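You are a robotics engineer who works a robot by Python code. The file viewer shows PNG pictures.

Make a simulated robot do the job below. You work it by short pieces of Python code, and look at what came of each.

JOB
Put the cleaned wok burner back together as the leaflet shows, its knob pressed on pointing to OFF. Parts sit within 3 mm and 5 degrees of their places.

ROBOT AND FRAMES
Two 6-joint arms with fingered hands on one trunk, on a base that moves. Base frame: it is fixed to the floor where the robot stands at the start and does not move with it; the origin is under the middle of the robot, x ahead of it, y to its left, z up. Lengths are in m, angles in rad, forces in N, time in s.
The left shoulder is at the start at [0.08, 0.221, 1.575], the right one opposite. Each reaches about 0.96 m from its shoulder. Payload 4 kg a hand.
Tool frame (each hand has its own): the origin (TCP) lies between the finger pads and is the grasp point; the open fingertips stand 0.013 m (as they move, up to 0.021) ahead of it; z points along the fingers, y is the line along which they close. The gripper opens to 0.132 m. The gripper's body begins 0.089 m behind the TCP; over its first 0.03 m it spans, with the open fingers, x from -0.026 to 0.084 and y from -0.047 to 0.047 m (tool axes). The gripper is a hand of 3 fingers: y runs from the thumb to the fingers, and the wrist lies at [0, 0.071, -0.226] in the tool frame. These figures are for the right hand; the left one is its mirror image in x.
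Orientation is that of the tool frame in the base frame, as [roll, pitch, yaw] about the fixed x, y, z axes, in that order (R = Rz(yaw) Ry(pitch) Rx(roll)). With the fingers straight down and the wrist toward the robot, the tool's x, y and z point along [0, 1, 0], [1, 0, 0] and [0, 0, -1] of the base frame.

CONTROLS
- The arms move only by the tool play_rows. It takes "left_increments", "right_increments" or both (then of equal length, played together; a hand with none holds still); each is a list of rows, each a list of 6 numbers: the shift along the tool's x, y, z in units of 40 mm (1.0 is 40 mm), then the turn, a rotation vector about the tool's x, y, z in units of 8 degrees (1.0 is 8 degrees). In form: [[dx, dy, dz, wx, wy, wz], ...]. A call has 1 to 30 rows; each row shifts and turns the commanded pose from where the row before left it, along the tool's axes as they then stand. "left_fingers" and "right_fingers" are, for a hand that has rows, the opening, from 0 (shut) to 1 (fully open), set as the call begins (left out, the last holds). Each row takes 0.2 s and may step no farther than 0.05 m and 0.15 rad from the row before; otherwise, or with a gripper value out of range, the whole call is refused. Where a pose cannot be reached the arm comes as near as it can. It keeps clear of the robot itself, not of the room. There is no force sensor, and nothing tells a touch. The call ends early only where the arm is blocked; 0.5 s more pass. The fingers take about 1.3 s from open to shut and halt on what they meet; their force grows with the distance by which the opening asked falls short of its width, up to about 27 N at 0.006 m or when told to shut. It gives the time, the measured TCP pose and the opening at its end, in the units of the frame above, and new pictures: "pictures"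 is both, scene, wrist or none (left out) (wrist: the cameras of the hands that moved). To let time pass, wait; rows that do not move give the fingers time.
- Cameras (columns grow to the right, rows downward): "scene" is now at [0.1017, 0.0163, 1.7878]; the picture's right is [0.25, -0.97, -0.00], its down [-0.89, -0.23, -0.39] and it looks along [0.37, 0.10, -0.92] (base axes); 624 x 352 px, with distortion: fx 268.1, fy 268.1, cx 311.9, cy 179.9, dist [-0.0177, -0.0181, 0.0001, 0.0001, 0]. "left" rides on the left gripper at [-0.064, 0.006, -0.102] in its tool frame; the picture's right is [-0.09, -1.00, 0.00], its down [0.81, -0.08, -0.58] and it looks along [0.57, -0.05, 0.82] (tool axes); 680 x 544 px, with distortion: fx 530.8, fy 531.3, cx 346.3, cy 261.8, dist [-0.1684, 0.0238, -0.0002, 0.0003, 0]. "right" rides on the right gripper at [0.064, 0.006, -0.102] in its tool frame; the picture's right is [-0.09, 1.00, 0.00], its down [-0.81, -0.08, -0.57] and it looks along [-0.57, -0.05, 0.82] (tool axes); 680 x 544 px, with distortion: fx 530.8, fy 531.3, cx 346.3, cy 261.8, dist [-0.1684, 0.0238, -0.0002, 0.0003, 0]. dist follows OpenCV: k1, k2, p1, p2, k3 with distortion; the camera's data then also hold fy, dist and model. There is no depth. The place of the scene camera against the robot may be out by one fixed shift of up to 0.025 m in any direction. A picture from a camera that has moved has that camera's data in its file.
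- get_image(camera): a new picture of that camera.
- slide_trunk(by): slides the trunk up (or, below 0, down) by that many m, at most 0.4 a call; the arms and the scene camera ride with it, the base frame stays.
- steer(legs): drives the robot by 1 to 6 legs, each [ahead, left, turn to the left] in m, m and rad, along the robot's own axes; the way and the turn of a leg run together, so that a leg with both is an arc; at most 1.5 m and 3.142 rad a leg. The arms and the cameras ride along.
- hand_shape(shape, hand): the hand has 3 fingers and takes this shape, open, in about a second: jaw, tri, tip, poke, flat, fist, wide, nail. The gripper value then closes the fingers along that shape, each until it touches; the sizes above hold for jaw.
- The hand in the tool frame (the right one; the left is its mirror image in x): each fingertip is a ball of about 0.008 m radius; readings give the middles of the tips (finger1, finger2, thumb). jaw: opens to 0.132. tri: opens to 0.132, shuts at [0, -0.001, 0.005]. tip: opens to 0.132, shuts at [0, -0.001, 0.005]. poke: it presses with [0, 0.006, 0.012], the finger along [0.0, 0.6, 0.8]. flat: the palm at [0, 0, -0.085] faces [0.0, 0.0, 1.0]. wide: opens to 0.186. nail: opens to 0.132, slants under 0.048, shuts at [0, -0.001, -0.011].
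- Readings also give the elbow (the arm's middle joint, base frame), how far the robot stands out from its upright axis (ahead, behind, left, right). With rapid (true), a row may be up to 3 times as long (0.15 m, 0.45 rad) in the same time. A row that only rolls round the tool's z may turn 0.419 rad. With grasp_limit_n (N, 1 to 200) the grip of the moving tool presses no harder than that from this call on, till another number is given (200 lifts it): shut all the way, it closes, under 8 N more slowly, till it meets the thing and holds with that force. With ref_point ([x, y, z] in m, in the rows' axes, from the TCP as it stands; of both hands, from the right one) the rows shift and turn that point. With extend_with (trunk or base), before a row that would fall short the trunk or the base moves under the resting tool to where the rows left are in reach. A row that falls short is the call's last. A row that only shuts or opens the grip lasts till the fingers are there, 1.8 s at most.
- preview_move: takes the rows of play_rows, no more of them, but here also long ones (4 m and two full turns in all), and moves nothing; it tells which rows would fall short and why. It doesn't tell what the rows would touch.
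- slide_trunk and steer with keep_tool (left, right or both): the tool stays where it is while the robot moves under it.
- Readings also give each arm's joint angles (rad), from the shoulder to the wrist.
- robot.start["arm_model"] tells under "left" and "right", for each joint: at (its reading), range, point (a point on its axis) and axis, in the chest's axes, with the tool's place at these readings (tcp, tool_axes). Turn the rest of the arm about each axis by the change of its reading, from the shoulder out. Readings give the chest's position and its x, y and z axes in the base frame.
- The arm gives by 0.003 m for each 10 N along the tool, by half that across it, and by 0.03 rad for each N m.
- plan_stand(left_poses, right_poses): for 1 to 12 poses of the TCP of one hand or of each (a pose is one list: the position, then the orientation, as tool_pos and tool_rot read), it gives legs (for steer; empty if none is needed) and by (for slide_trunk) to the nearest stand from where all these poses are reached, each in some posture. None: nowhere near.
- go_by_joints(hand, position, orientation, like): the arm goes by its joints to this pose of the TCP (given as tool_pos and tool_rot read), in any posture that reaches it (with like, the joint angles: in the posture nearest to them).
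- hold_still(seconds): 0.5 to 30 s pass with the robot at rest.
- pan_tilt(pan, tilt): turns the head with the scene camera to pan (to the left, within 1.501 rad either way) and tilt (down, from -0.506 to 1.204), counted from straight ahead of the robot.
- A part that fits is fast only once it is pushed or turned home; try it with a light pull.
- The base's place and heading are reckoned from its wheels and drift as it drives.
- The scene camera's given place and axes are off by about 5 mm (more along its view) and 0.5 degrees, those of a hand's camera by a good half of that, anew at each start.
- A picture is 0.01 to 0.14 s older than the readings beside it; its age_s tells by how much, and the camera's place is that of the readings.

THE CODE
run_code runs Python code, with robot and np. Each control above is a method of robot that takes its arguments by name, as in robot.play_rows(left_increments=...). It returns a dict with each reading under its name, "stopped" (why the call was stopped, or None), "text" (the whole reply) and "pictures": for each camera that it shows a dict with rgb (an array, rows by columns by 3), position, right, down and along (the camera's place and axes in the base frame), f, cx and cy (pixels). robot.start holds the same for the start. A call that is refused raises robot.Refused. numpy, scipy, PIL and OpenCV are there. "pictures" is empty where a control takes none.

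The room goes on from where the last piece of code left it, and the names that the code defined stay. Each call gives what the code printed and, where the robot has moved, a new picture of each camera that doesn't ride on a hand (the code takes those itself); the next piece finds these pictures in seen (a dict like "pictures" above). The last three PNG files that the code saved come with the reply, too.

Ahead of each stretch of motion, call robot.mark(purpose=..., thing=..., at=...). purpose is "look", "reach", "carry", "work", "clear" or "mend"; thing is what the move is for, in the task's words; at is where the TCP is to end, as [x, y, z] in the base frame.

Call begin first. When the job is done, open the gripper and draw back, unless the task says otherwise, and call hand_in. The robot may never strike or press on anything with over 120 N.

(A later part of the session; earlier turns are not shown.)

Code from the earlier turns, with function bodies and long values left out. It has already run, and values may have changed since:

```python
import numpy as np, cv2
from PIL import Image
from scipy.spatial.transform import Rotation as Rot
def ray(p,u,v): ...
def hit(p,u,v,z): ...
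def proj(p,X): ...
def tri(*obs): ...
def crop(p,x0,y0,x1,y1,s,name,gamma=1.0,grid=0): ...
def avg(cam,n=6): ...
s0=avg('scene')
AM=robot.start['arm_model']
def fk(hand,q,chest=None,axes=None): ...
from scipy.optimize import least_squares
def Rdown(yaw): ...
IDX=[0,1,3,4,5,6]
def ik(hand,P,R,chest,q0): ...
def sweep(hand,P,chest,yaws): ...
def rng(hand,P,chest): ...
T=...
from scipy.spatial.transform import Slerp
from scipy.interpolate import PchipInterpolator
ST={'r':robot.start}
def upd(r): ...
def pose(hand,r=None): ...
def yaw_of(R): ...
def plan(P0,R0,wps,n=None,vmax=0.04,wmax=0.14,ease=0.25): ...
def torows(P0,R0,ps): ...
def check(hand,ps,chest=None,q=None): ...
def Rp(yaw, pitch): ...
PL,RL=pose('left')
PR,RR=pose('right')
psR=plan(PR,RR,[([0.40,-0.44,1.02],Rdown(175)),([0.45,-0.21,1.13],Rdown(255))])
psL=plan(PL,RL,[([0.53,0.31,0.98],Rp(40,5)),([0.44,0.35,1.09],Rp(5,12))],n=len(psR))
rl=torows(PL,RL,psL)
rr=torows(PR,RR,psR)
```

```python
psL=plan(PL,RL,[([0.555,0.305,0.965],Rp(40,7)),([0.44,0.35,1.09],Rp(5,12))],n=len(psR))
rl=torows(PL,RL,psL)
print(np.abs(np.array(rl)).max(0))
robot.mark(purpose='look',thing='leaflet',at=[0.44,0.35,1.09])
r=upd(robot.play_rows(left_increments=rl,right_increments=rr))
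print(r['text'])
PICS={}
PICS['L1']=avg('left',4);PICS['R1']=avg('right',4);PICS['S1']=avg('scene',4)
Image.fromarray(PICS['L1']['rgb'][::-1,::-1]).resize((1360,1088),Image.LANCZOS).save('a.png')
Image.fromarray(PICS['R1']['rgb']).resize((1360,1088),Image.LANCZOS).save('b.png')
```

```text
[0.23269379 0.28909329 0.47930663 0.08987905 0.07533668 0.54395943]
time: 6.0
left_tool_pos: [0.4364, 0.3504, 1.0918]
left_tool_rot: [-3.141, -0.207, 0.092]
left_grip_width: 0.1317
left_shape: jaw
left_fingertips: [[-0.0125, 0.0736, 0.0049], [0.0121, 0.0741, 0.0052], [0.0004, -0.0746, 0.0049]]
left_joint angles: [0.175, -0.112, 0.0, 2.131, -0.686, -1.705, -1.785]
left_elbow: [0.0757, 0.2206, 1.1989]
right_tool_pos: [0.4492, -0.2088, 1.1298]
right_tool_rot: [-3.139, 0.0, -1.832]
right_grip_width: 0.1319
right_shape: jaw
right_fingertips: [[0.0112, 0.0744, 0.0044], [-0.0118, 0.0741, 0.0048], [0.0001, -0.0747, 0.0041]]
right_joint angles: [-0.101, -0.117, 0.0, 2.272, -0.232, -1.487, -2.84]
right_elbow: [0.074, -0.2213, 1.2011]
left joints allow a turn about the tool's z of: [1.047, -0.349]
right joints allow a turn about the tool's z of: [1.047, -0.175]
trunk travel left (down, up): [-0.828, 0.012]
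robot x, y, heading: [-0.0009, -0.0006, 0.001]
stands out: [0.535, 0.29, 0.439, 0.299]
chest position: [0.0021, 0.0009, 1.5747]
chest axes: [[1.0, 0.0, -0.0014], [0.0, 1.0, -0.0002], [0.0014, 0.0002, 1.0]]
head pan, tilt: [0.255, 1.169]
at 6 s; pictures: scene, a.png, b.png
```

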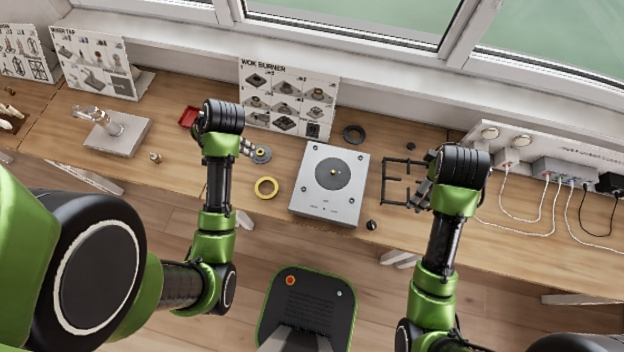

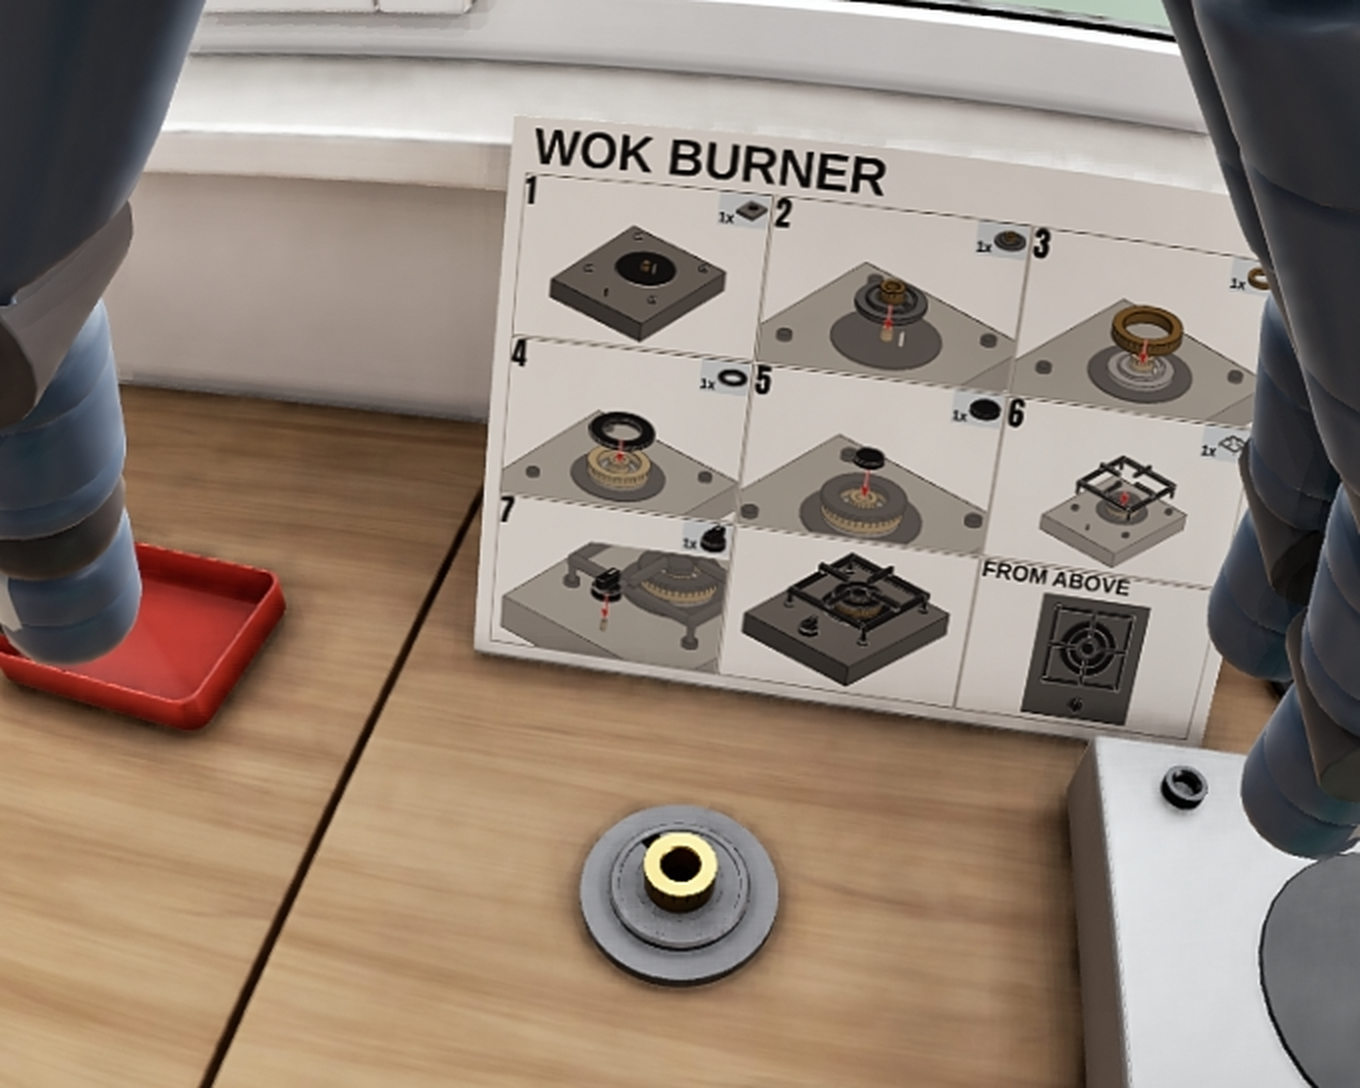

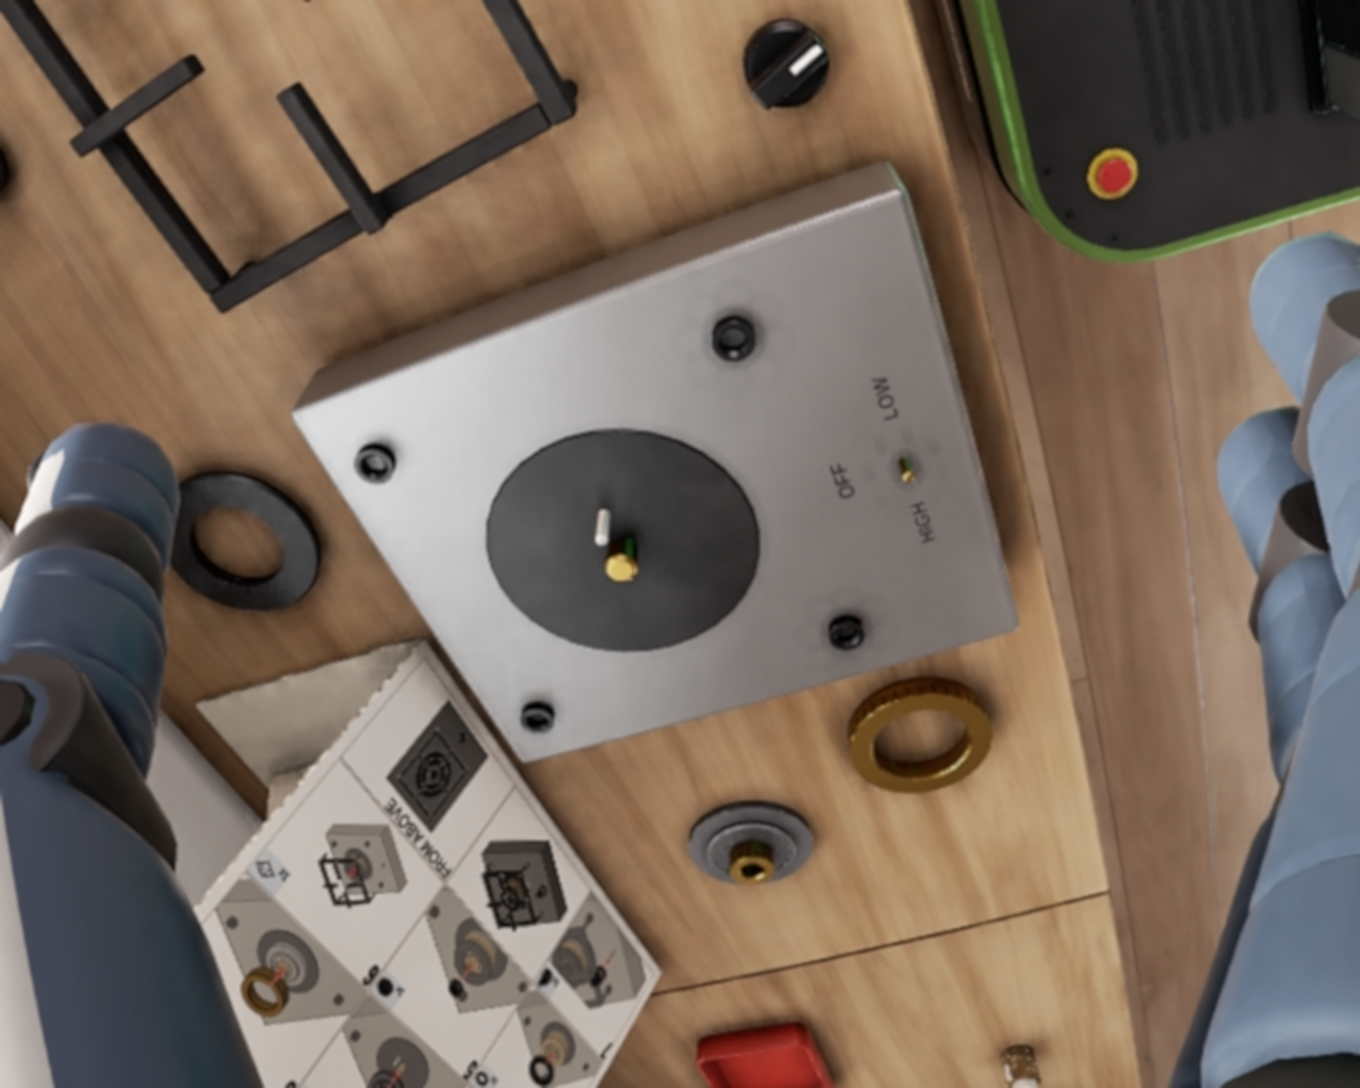

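```python
L1,R1=PICS['L1'],PICS['R1']
def unflip(x,y,s=2): return 679-((x+.5)/s-.5),543-((y+.5)/s-.5)
def un(x,y,s=2): return (x+.5)/s-.5,(y+.5)/s-.5
print('base top',tri((L1,*unflip(680,864)),(R1,*un(751,868)),(p0_left,284.5,181.5)))
print('leaf BL',tri((L1,*unflip(475,650)),(R1,*un(661,973)),(p0_left,126,313)))
print('hob corner',tri((L1,*unflip(1097,738)),(R1,*un(525,763))))
print('socket',tri((L1,*unflip(1185,783)),(R1,*un(537,719))))
robot.mark(purpose='reach',thing='burner base',at=[0.606,0.35,1.09])
r=upd(robot.steer(legs=[[0.17,0,0]]))
print(r['text'])
PICS['L2']=avg('left',4);PICS['R2']=avg('right',4);PICS['S2']=avg('scene',4)
Image.fromarray(PICS['L2']['rgb'][::-1,::-1]).resize((1700,1360),Image.LANCZOS).save('a.png')
Image.fromarray(PICS['R2']['rgb']).resize((1360,1088),Image.LANCZOS).save('b.png')
```

```text
base top (array([0.61956467, 0.37138182, 0.73507868]), [0.0018587788836480605, 0.00015401993288183266, 0.0017997376958858882])
leaf BL (array([0.75040272, 0.51511546, 0.7146211 ]), [0.0026175541204110594, 0.0014587964054114542, 0.001906469927155212])
hob corner (array([0.70733827, 0.17371684, 0.76759195]), [0.0019697418009455288, 0.00196974180094554])
socket (array([0.67968131, 0.13439897, 0.77428979]), [0.0010795379844142103, 0.0010795379844141689])
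time: 7.5
left_tool_pos: [0.6114, 0.352, 1.0903]
left_tool_rot: [-3.141, -0.204, 0.089]
left_grip_width: 0.1317
left_shape: jaw
left_fingertips: [[-0.0125, 0.0736, 0.0049], [0.0121, 0.0741, 0.0052], [0.0004, -0.0746, 0.0049]]
left_joint angles: [0.178, -0.12, 0.0, 2.143, -0.684, -1.705, -1.789]
left_elbow: [0.2445, 0.2224, 1.1977]
right_tool_pos: [0.6225, -0.208, 1.1285]
right_tool_rot: [-3.141, -0.002, -1.835]
right_grip_width: 0.1319
right_shape: jaw
right_fingertips: [[0.0112, 0.0744, 0.0044], [-0.0118, 0.0741, 0.0048], [0.0001, -0.0747, 0.0041]]
right_joint angles: [-0.103, -0.126, 0.0, 2.285, -0.234, -1.491, -2.84]
right_elbow: [0.2457, -0.22, 1.2007]
trunk travel left (down, up): [-0.828, 0.012]
robot x, y, heading: [0.1722, 0.002, 0.001]
stands out: [0.538, 0.29, 0.439, 0.299]
chest position: [0.1826, 0.0012, 1.5751]
chest axes: [[1.0, -0.0012, -0.0065], [0.0012, 1.0, -0.0002], [0.0065, 0.0002, 1.0]]
head pan, tilt: [0.255, 1.169]
at 7 s; pictures: scene, a.png, b.png
```

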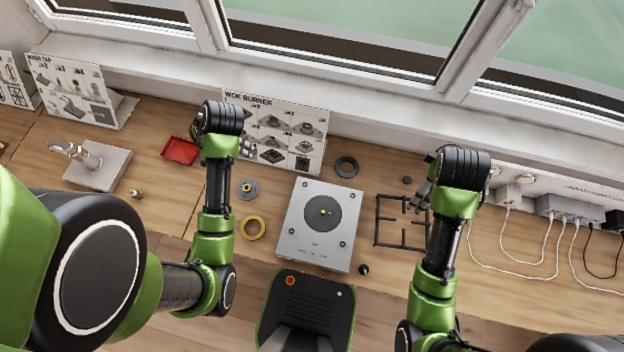

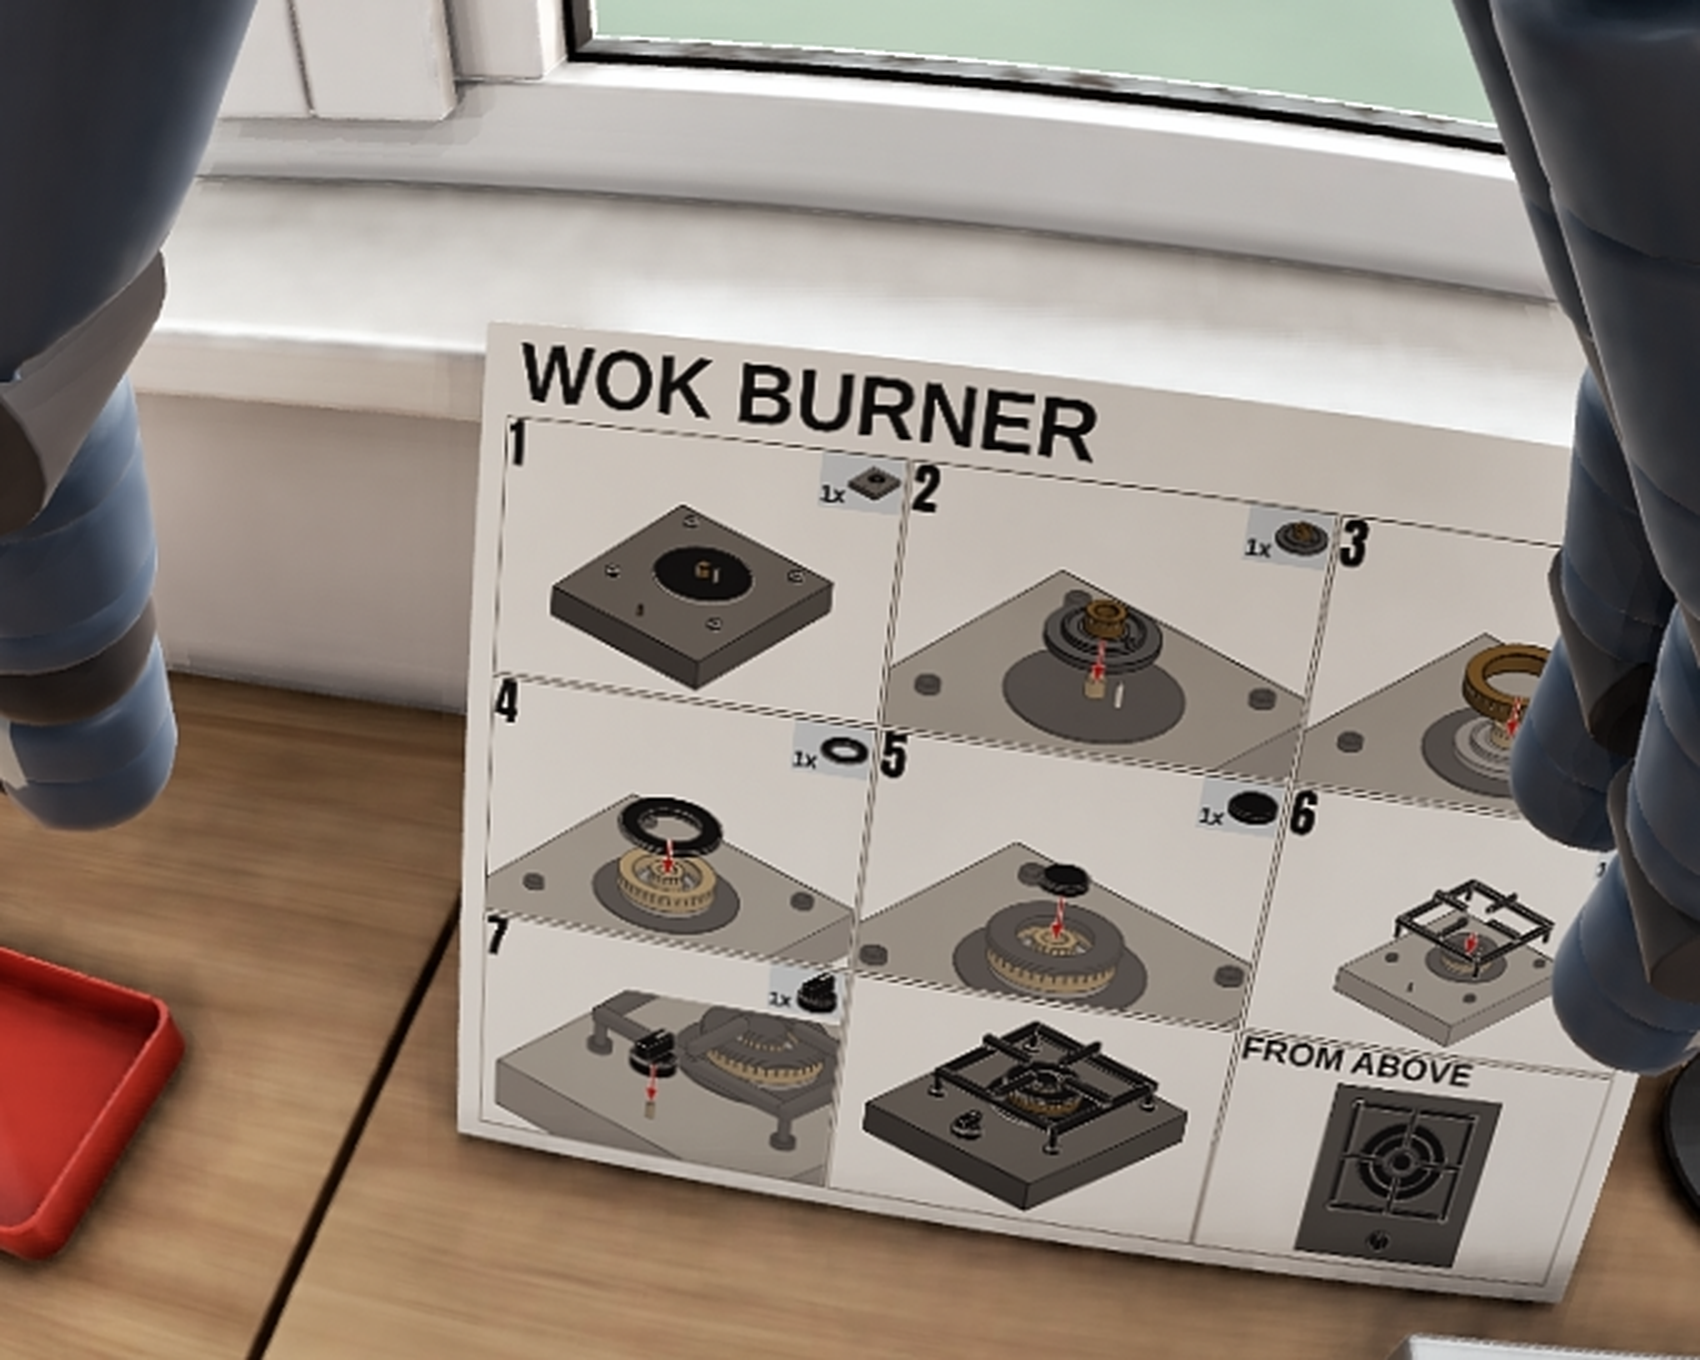

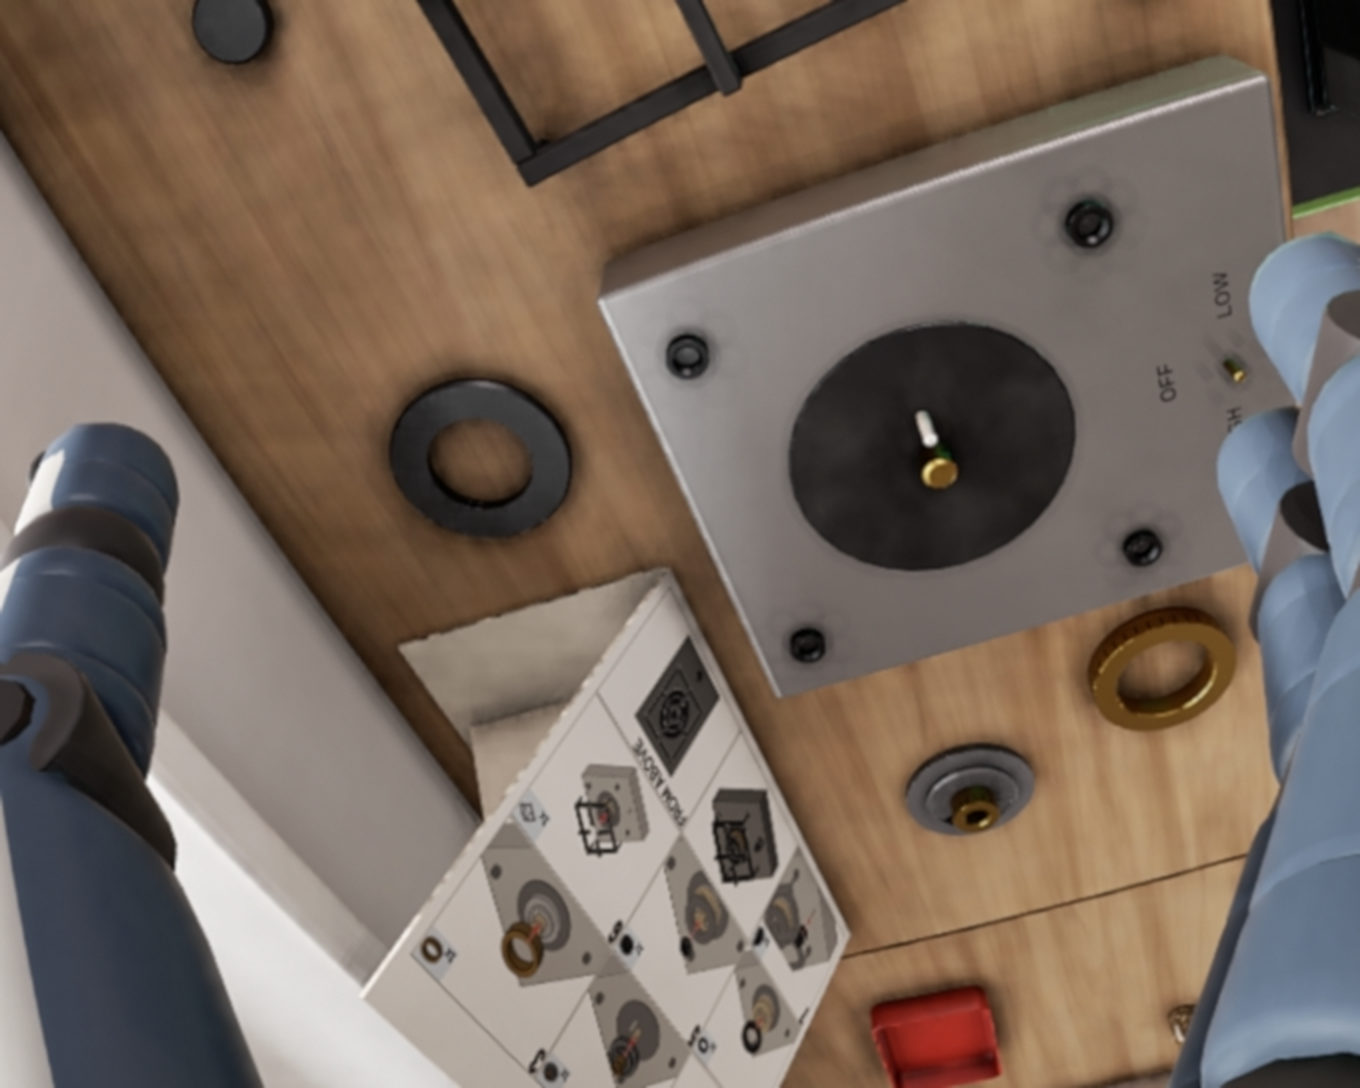

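```python
a=PICS['L2']['rgb'][::-1,::-1]
crop(a,345,180,640,420,6,'a.png',gamma=0.7)
crop(a,180,260,420,490,7,'b.png',gamma=0.7)
crop(a,330,390,660,530,5,'c.png',gamma=0.6)
print({k:v for k,v in PICS['L2'].items() if k in('position','along')})
print(robot.get_image(camera='left').keys())
```

```text
{'position': array([0.5295, 0.3394, 1.1771]), 'along': array([ 0.7181,  0.1174, -0.6861])}
dict_keys(['stopped', 'text', 'taken', 'pictures'])
at 7 s; pictures: a.png, b.png, c.png
```

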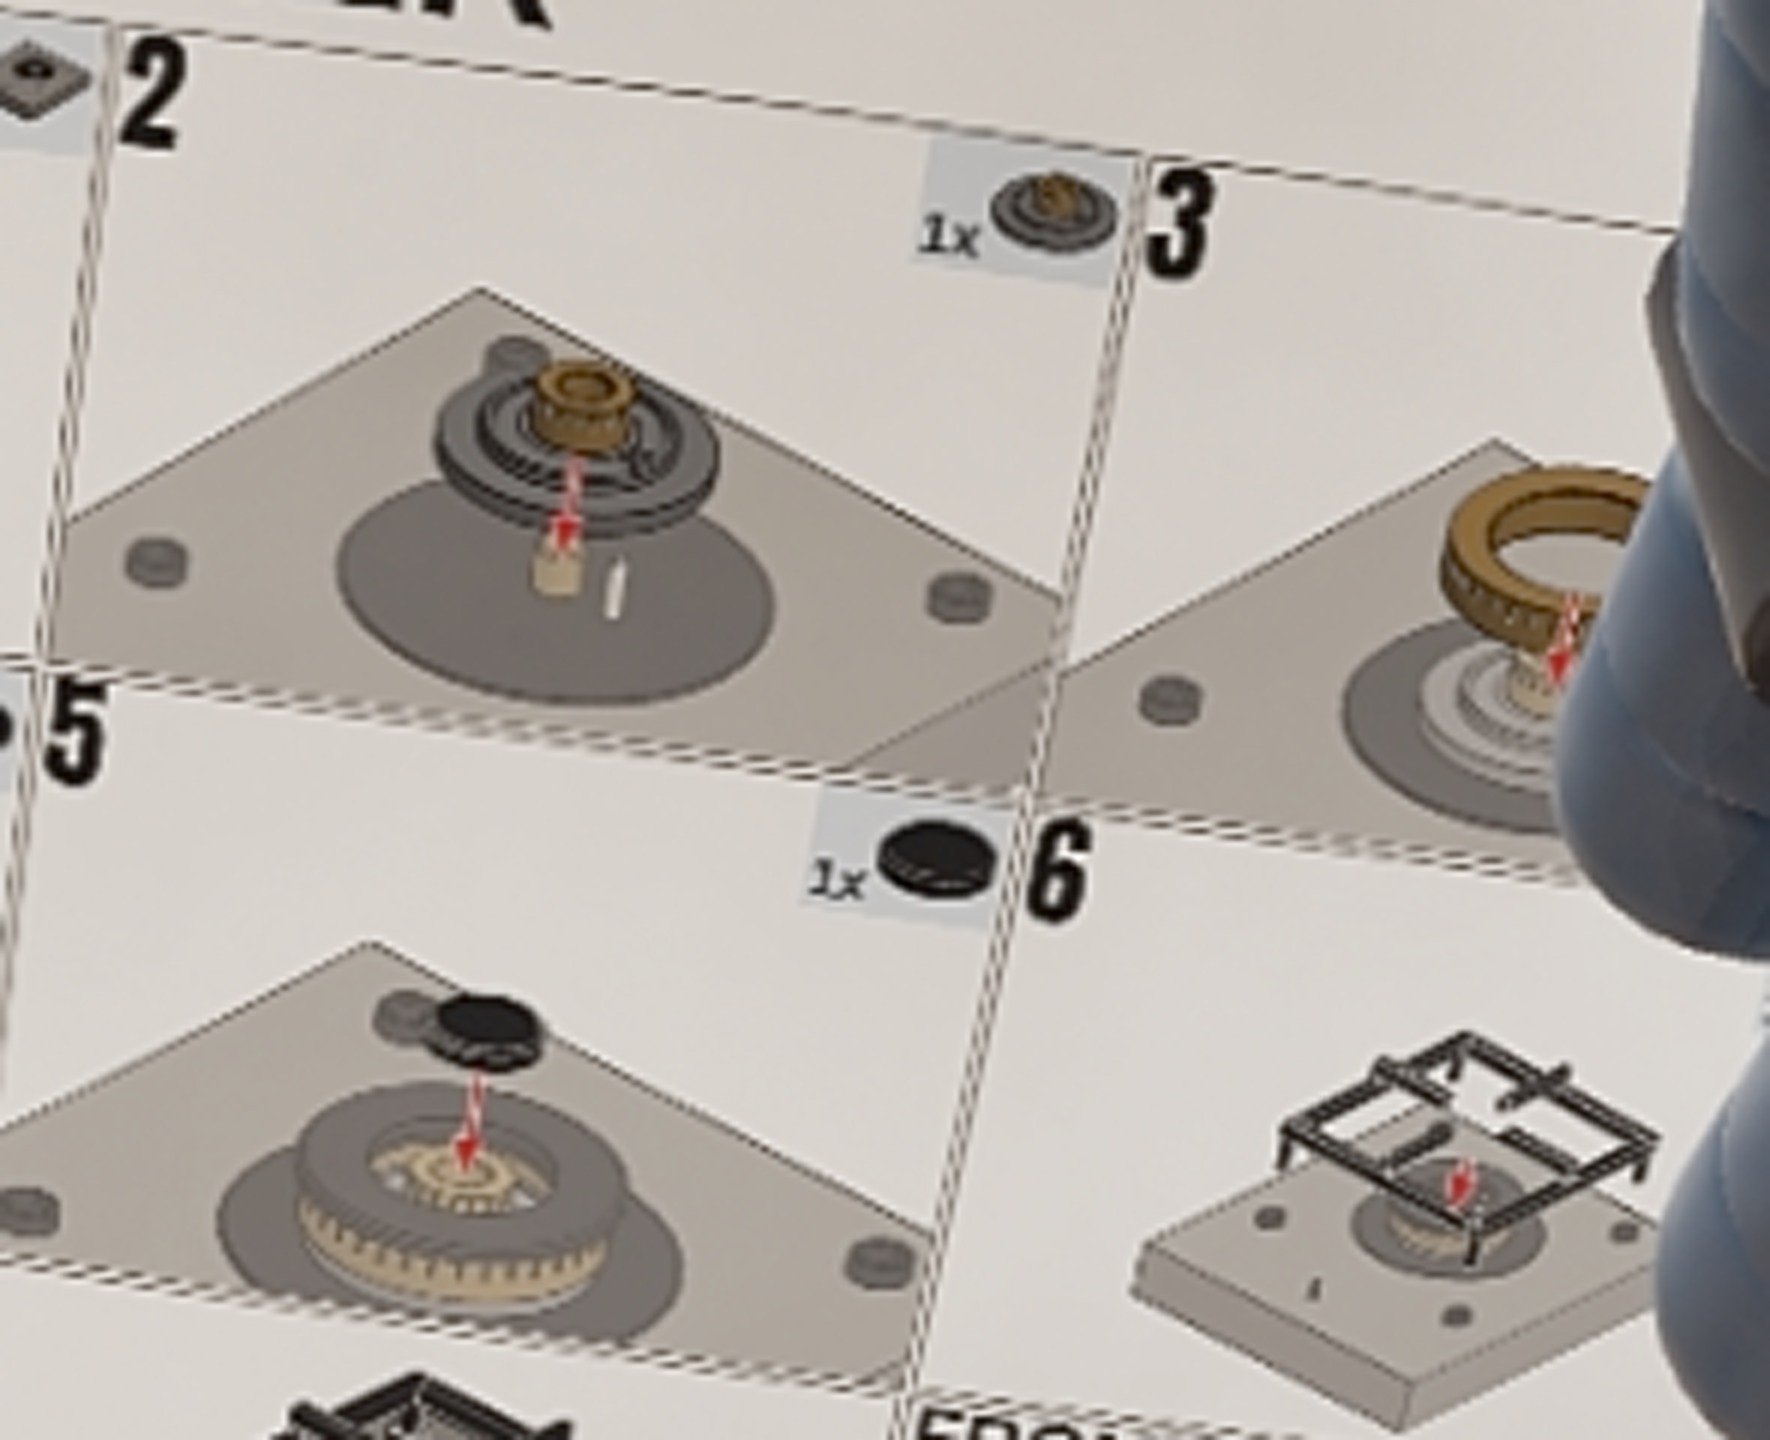

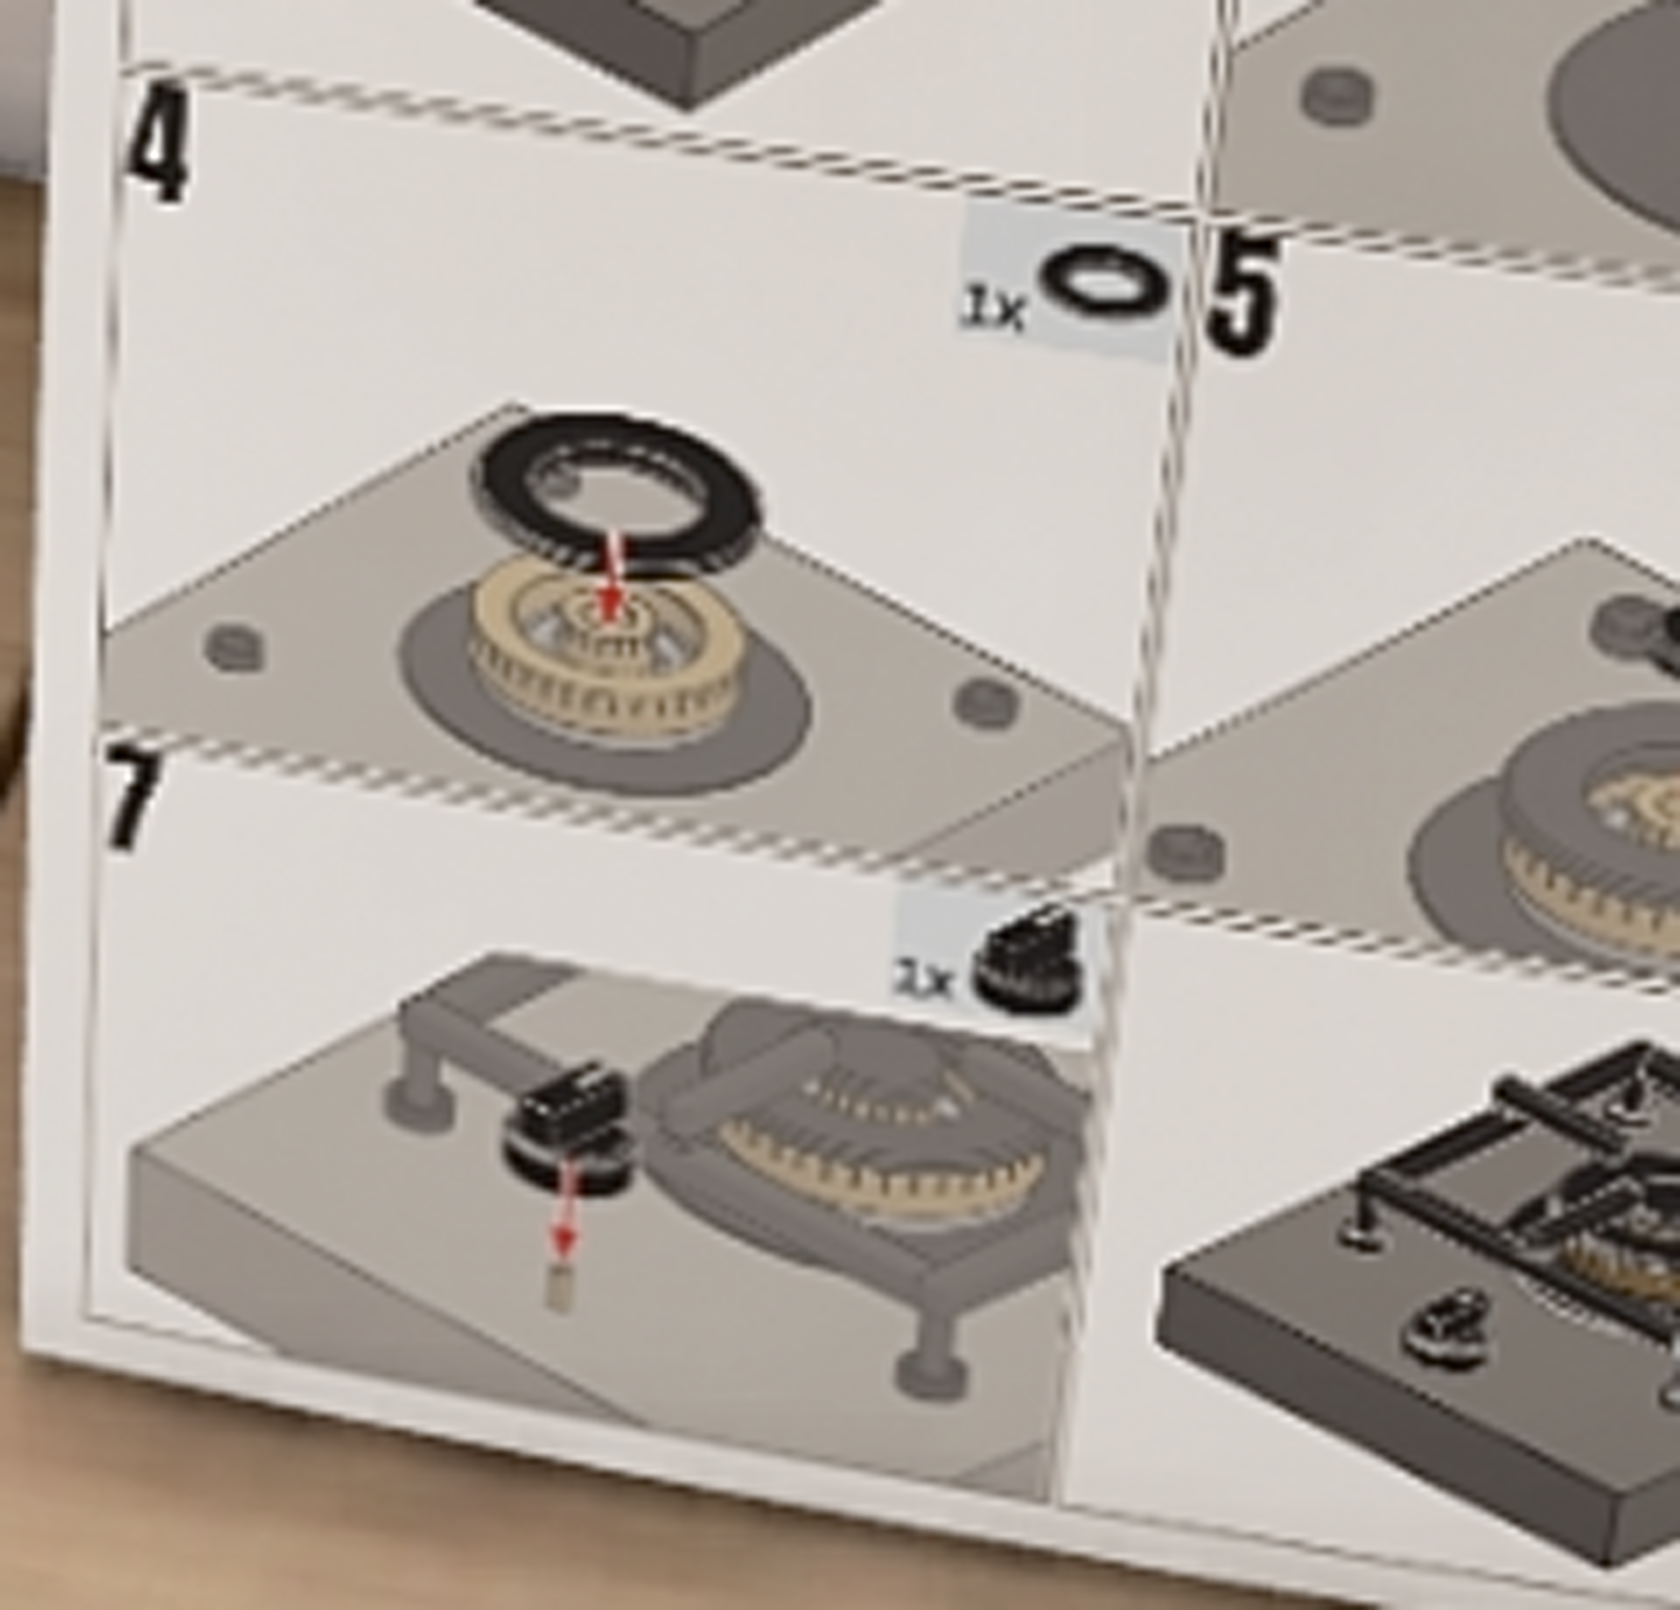

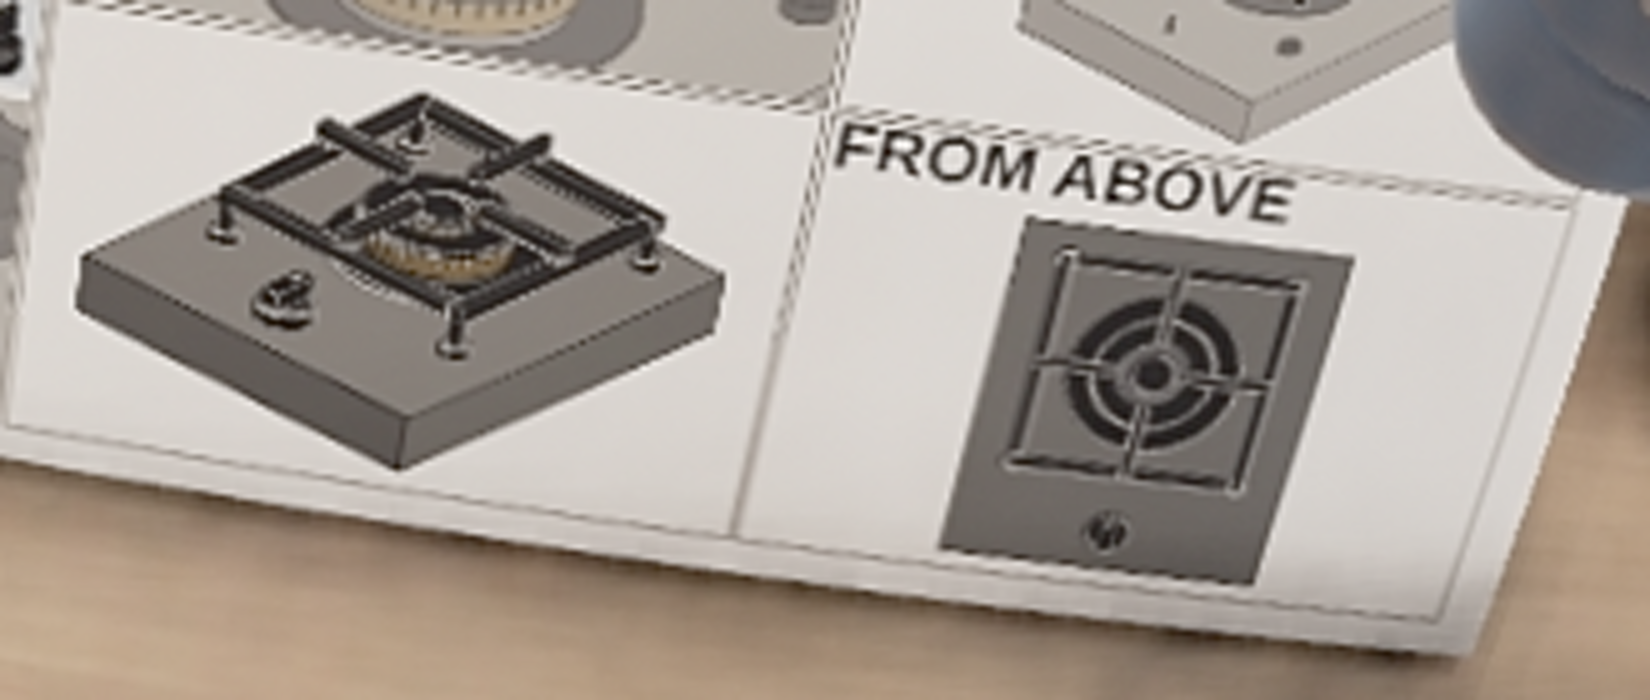

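```python
robot.mark(purpose='reach',thing='burner base',at=[0.607,0.352,0.88])
r=upd(robot.slide_trunk(by=-0.21))
print(r['text'])
PICS['L3']=avg('left',4);PICS['R3']=avg('right',4);PICS['S3']=avg('scene',4)
print(PICS['L3']['position'],PICS['R3']['position'])
Image.fromarray(PICS['L3']['rgb']).resize((1360,1088),Image.LANCZOS).save('a.png')
Image.fromarray(PICS['R3']['rgb']).resize((1360,1088),Image.LANCZOS).save('b.png')
Image.fromarray(PICS['S3']['rgb']).resize((1872,1056),Image.LANCZOS).save('c.png')
```

```text
time: 10.6
left_tool_pos: [0.6081, 0.3521, 0.8806]
left_tool_rot: [3.142, -0.205, 0.089]
left_grip_width: 0.1317
left_shape: jaw
left_fingertips: [[-0.0125, 0.0736, 0.0049], [0.0121, 0.0741, 0.0052], [0.0004, -0.0746, 0.0049]]
left_joint angles: [0.175, -0.113, 0.0, 2.133, -0.686, -1.705, -1.785]
left_elbow: [0.2467, 0.2231, 0.9893]
right_tool_pos: [0.6202, -0.2085, 0.9197]
right_tool_rot: [-3.139, 0.001, -1.835]
right_grip_width: 0.1319
right_shape: jaw
right_fingertips: [[0.0112, 0.0744, 0.0044], [-0.0118, 0.0741, 0.0048], [0.0001, -0.0747, 0.0041]]
right_joint angles: [-0.101, -0.119, 0.0, 2.272, -0.232, -1.487, -2.84]
right_elbow: [0.2439, -0.2194, 0.9864]
trunk travel left (down, up): [-0.618, 0.222]
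robot x, y, heading: [0.1721, 0.002, 0.001]
stands out: [0.535, 0.29, 0.439, 0.299]
chest position: [0.1743, 0.001, 1.3658]
chest axes: [[1.0, -0.0012, -0.0014], [0.0012, 1.0, -0.0002], [0.0014, 0.0002, 1.0]]
head pan, tilt: [0.255, 1.169]
[0.5265 0.3379 0.9692] [ 0.5963 -0.2694  1.0228]
at 11 s; pictures: scene, a.png, b.png, c.png
```

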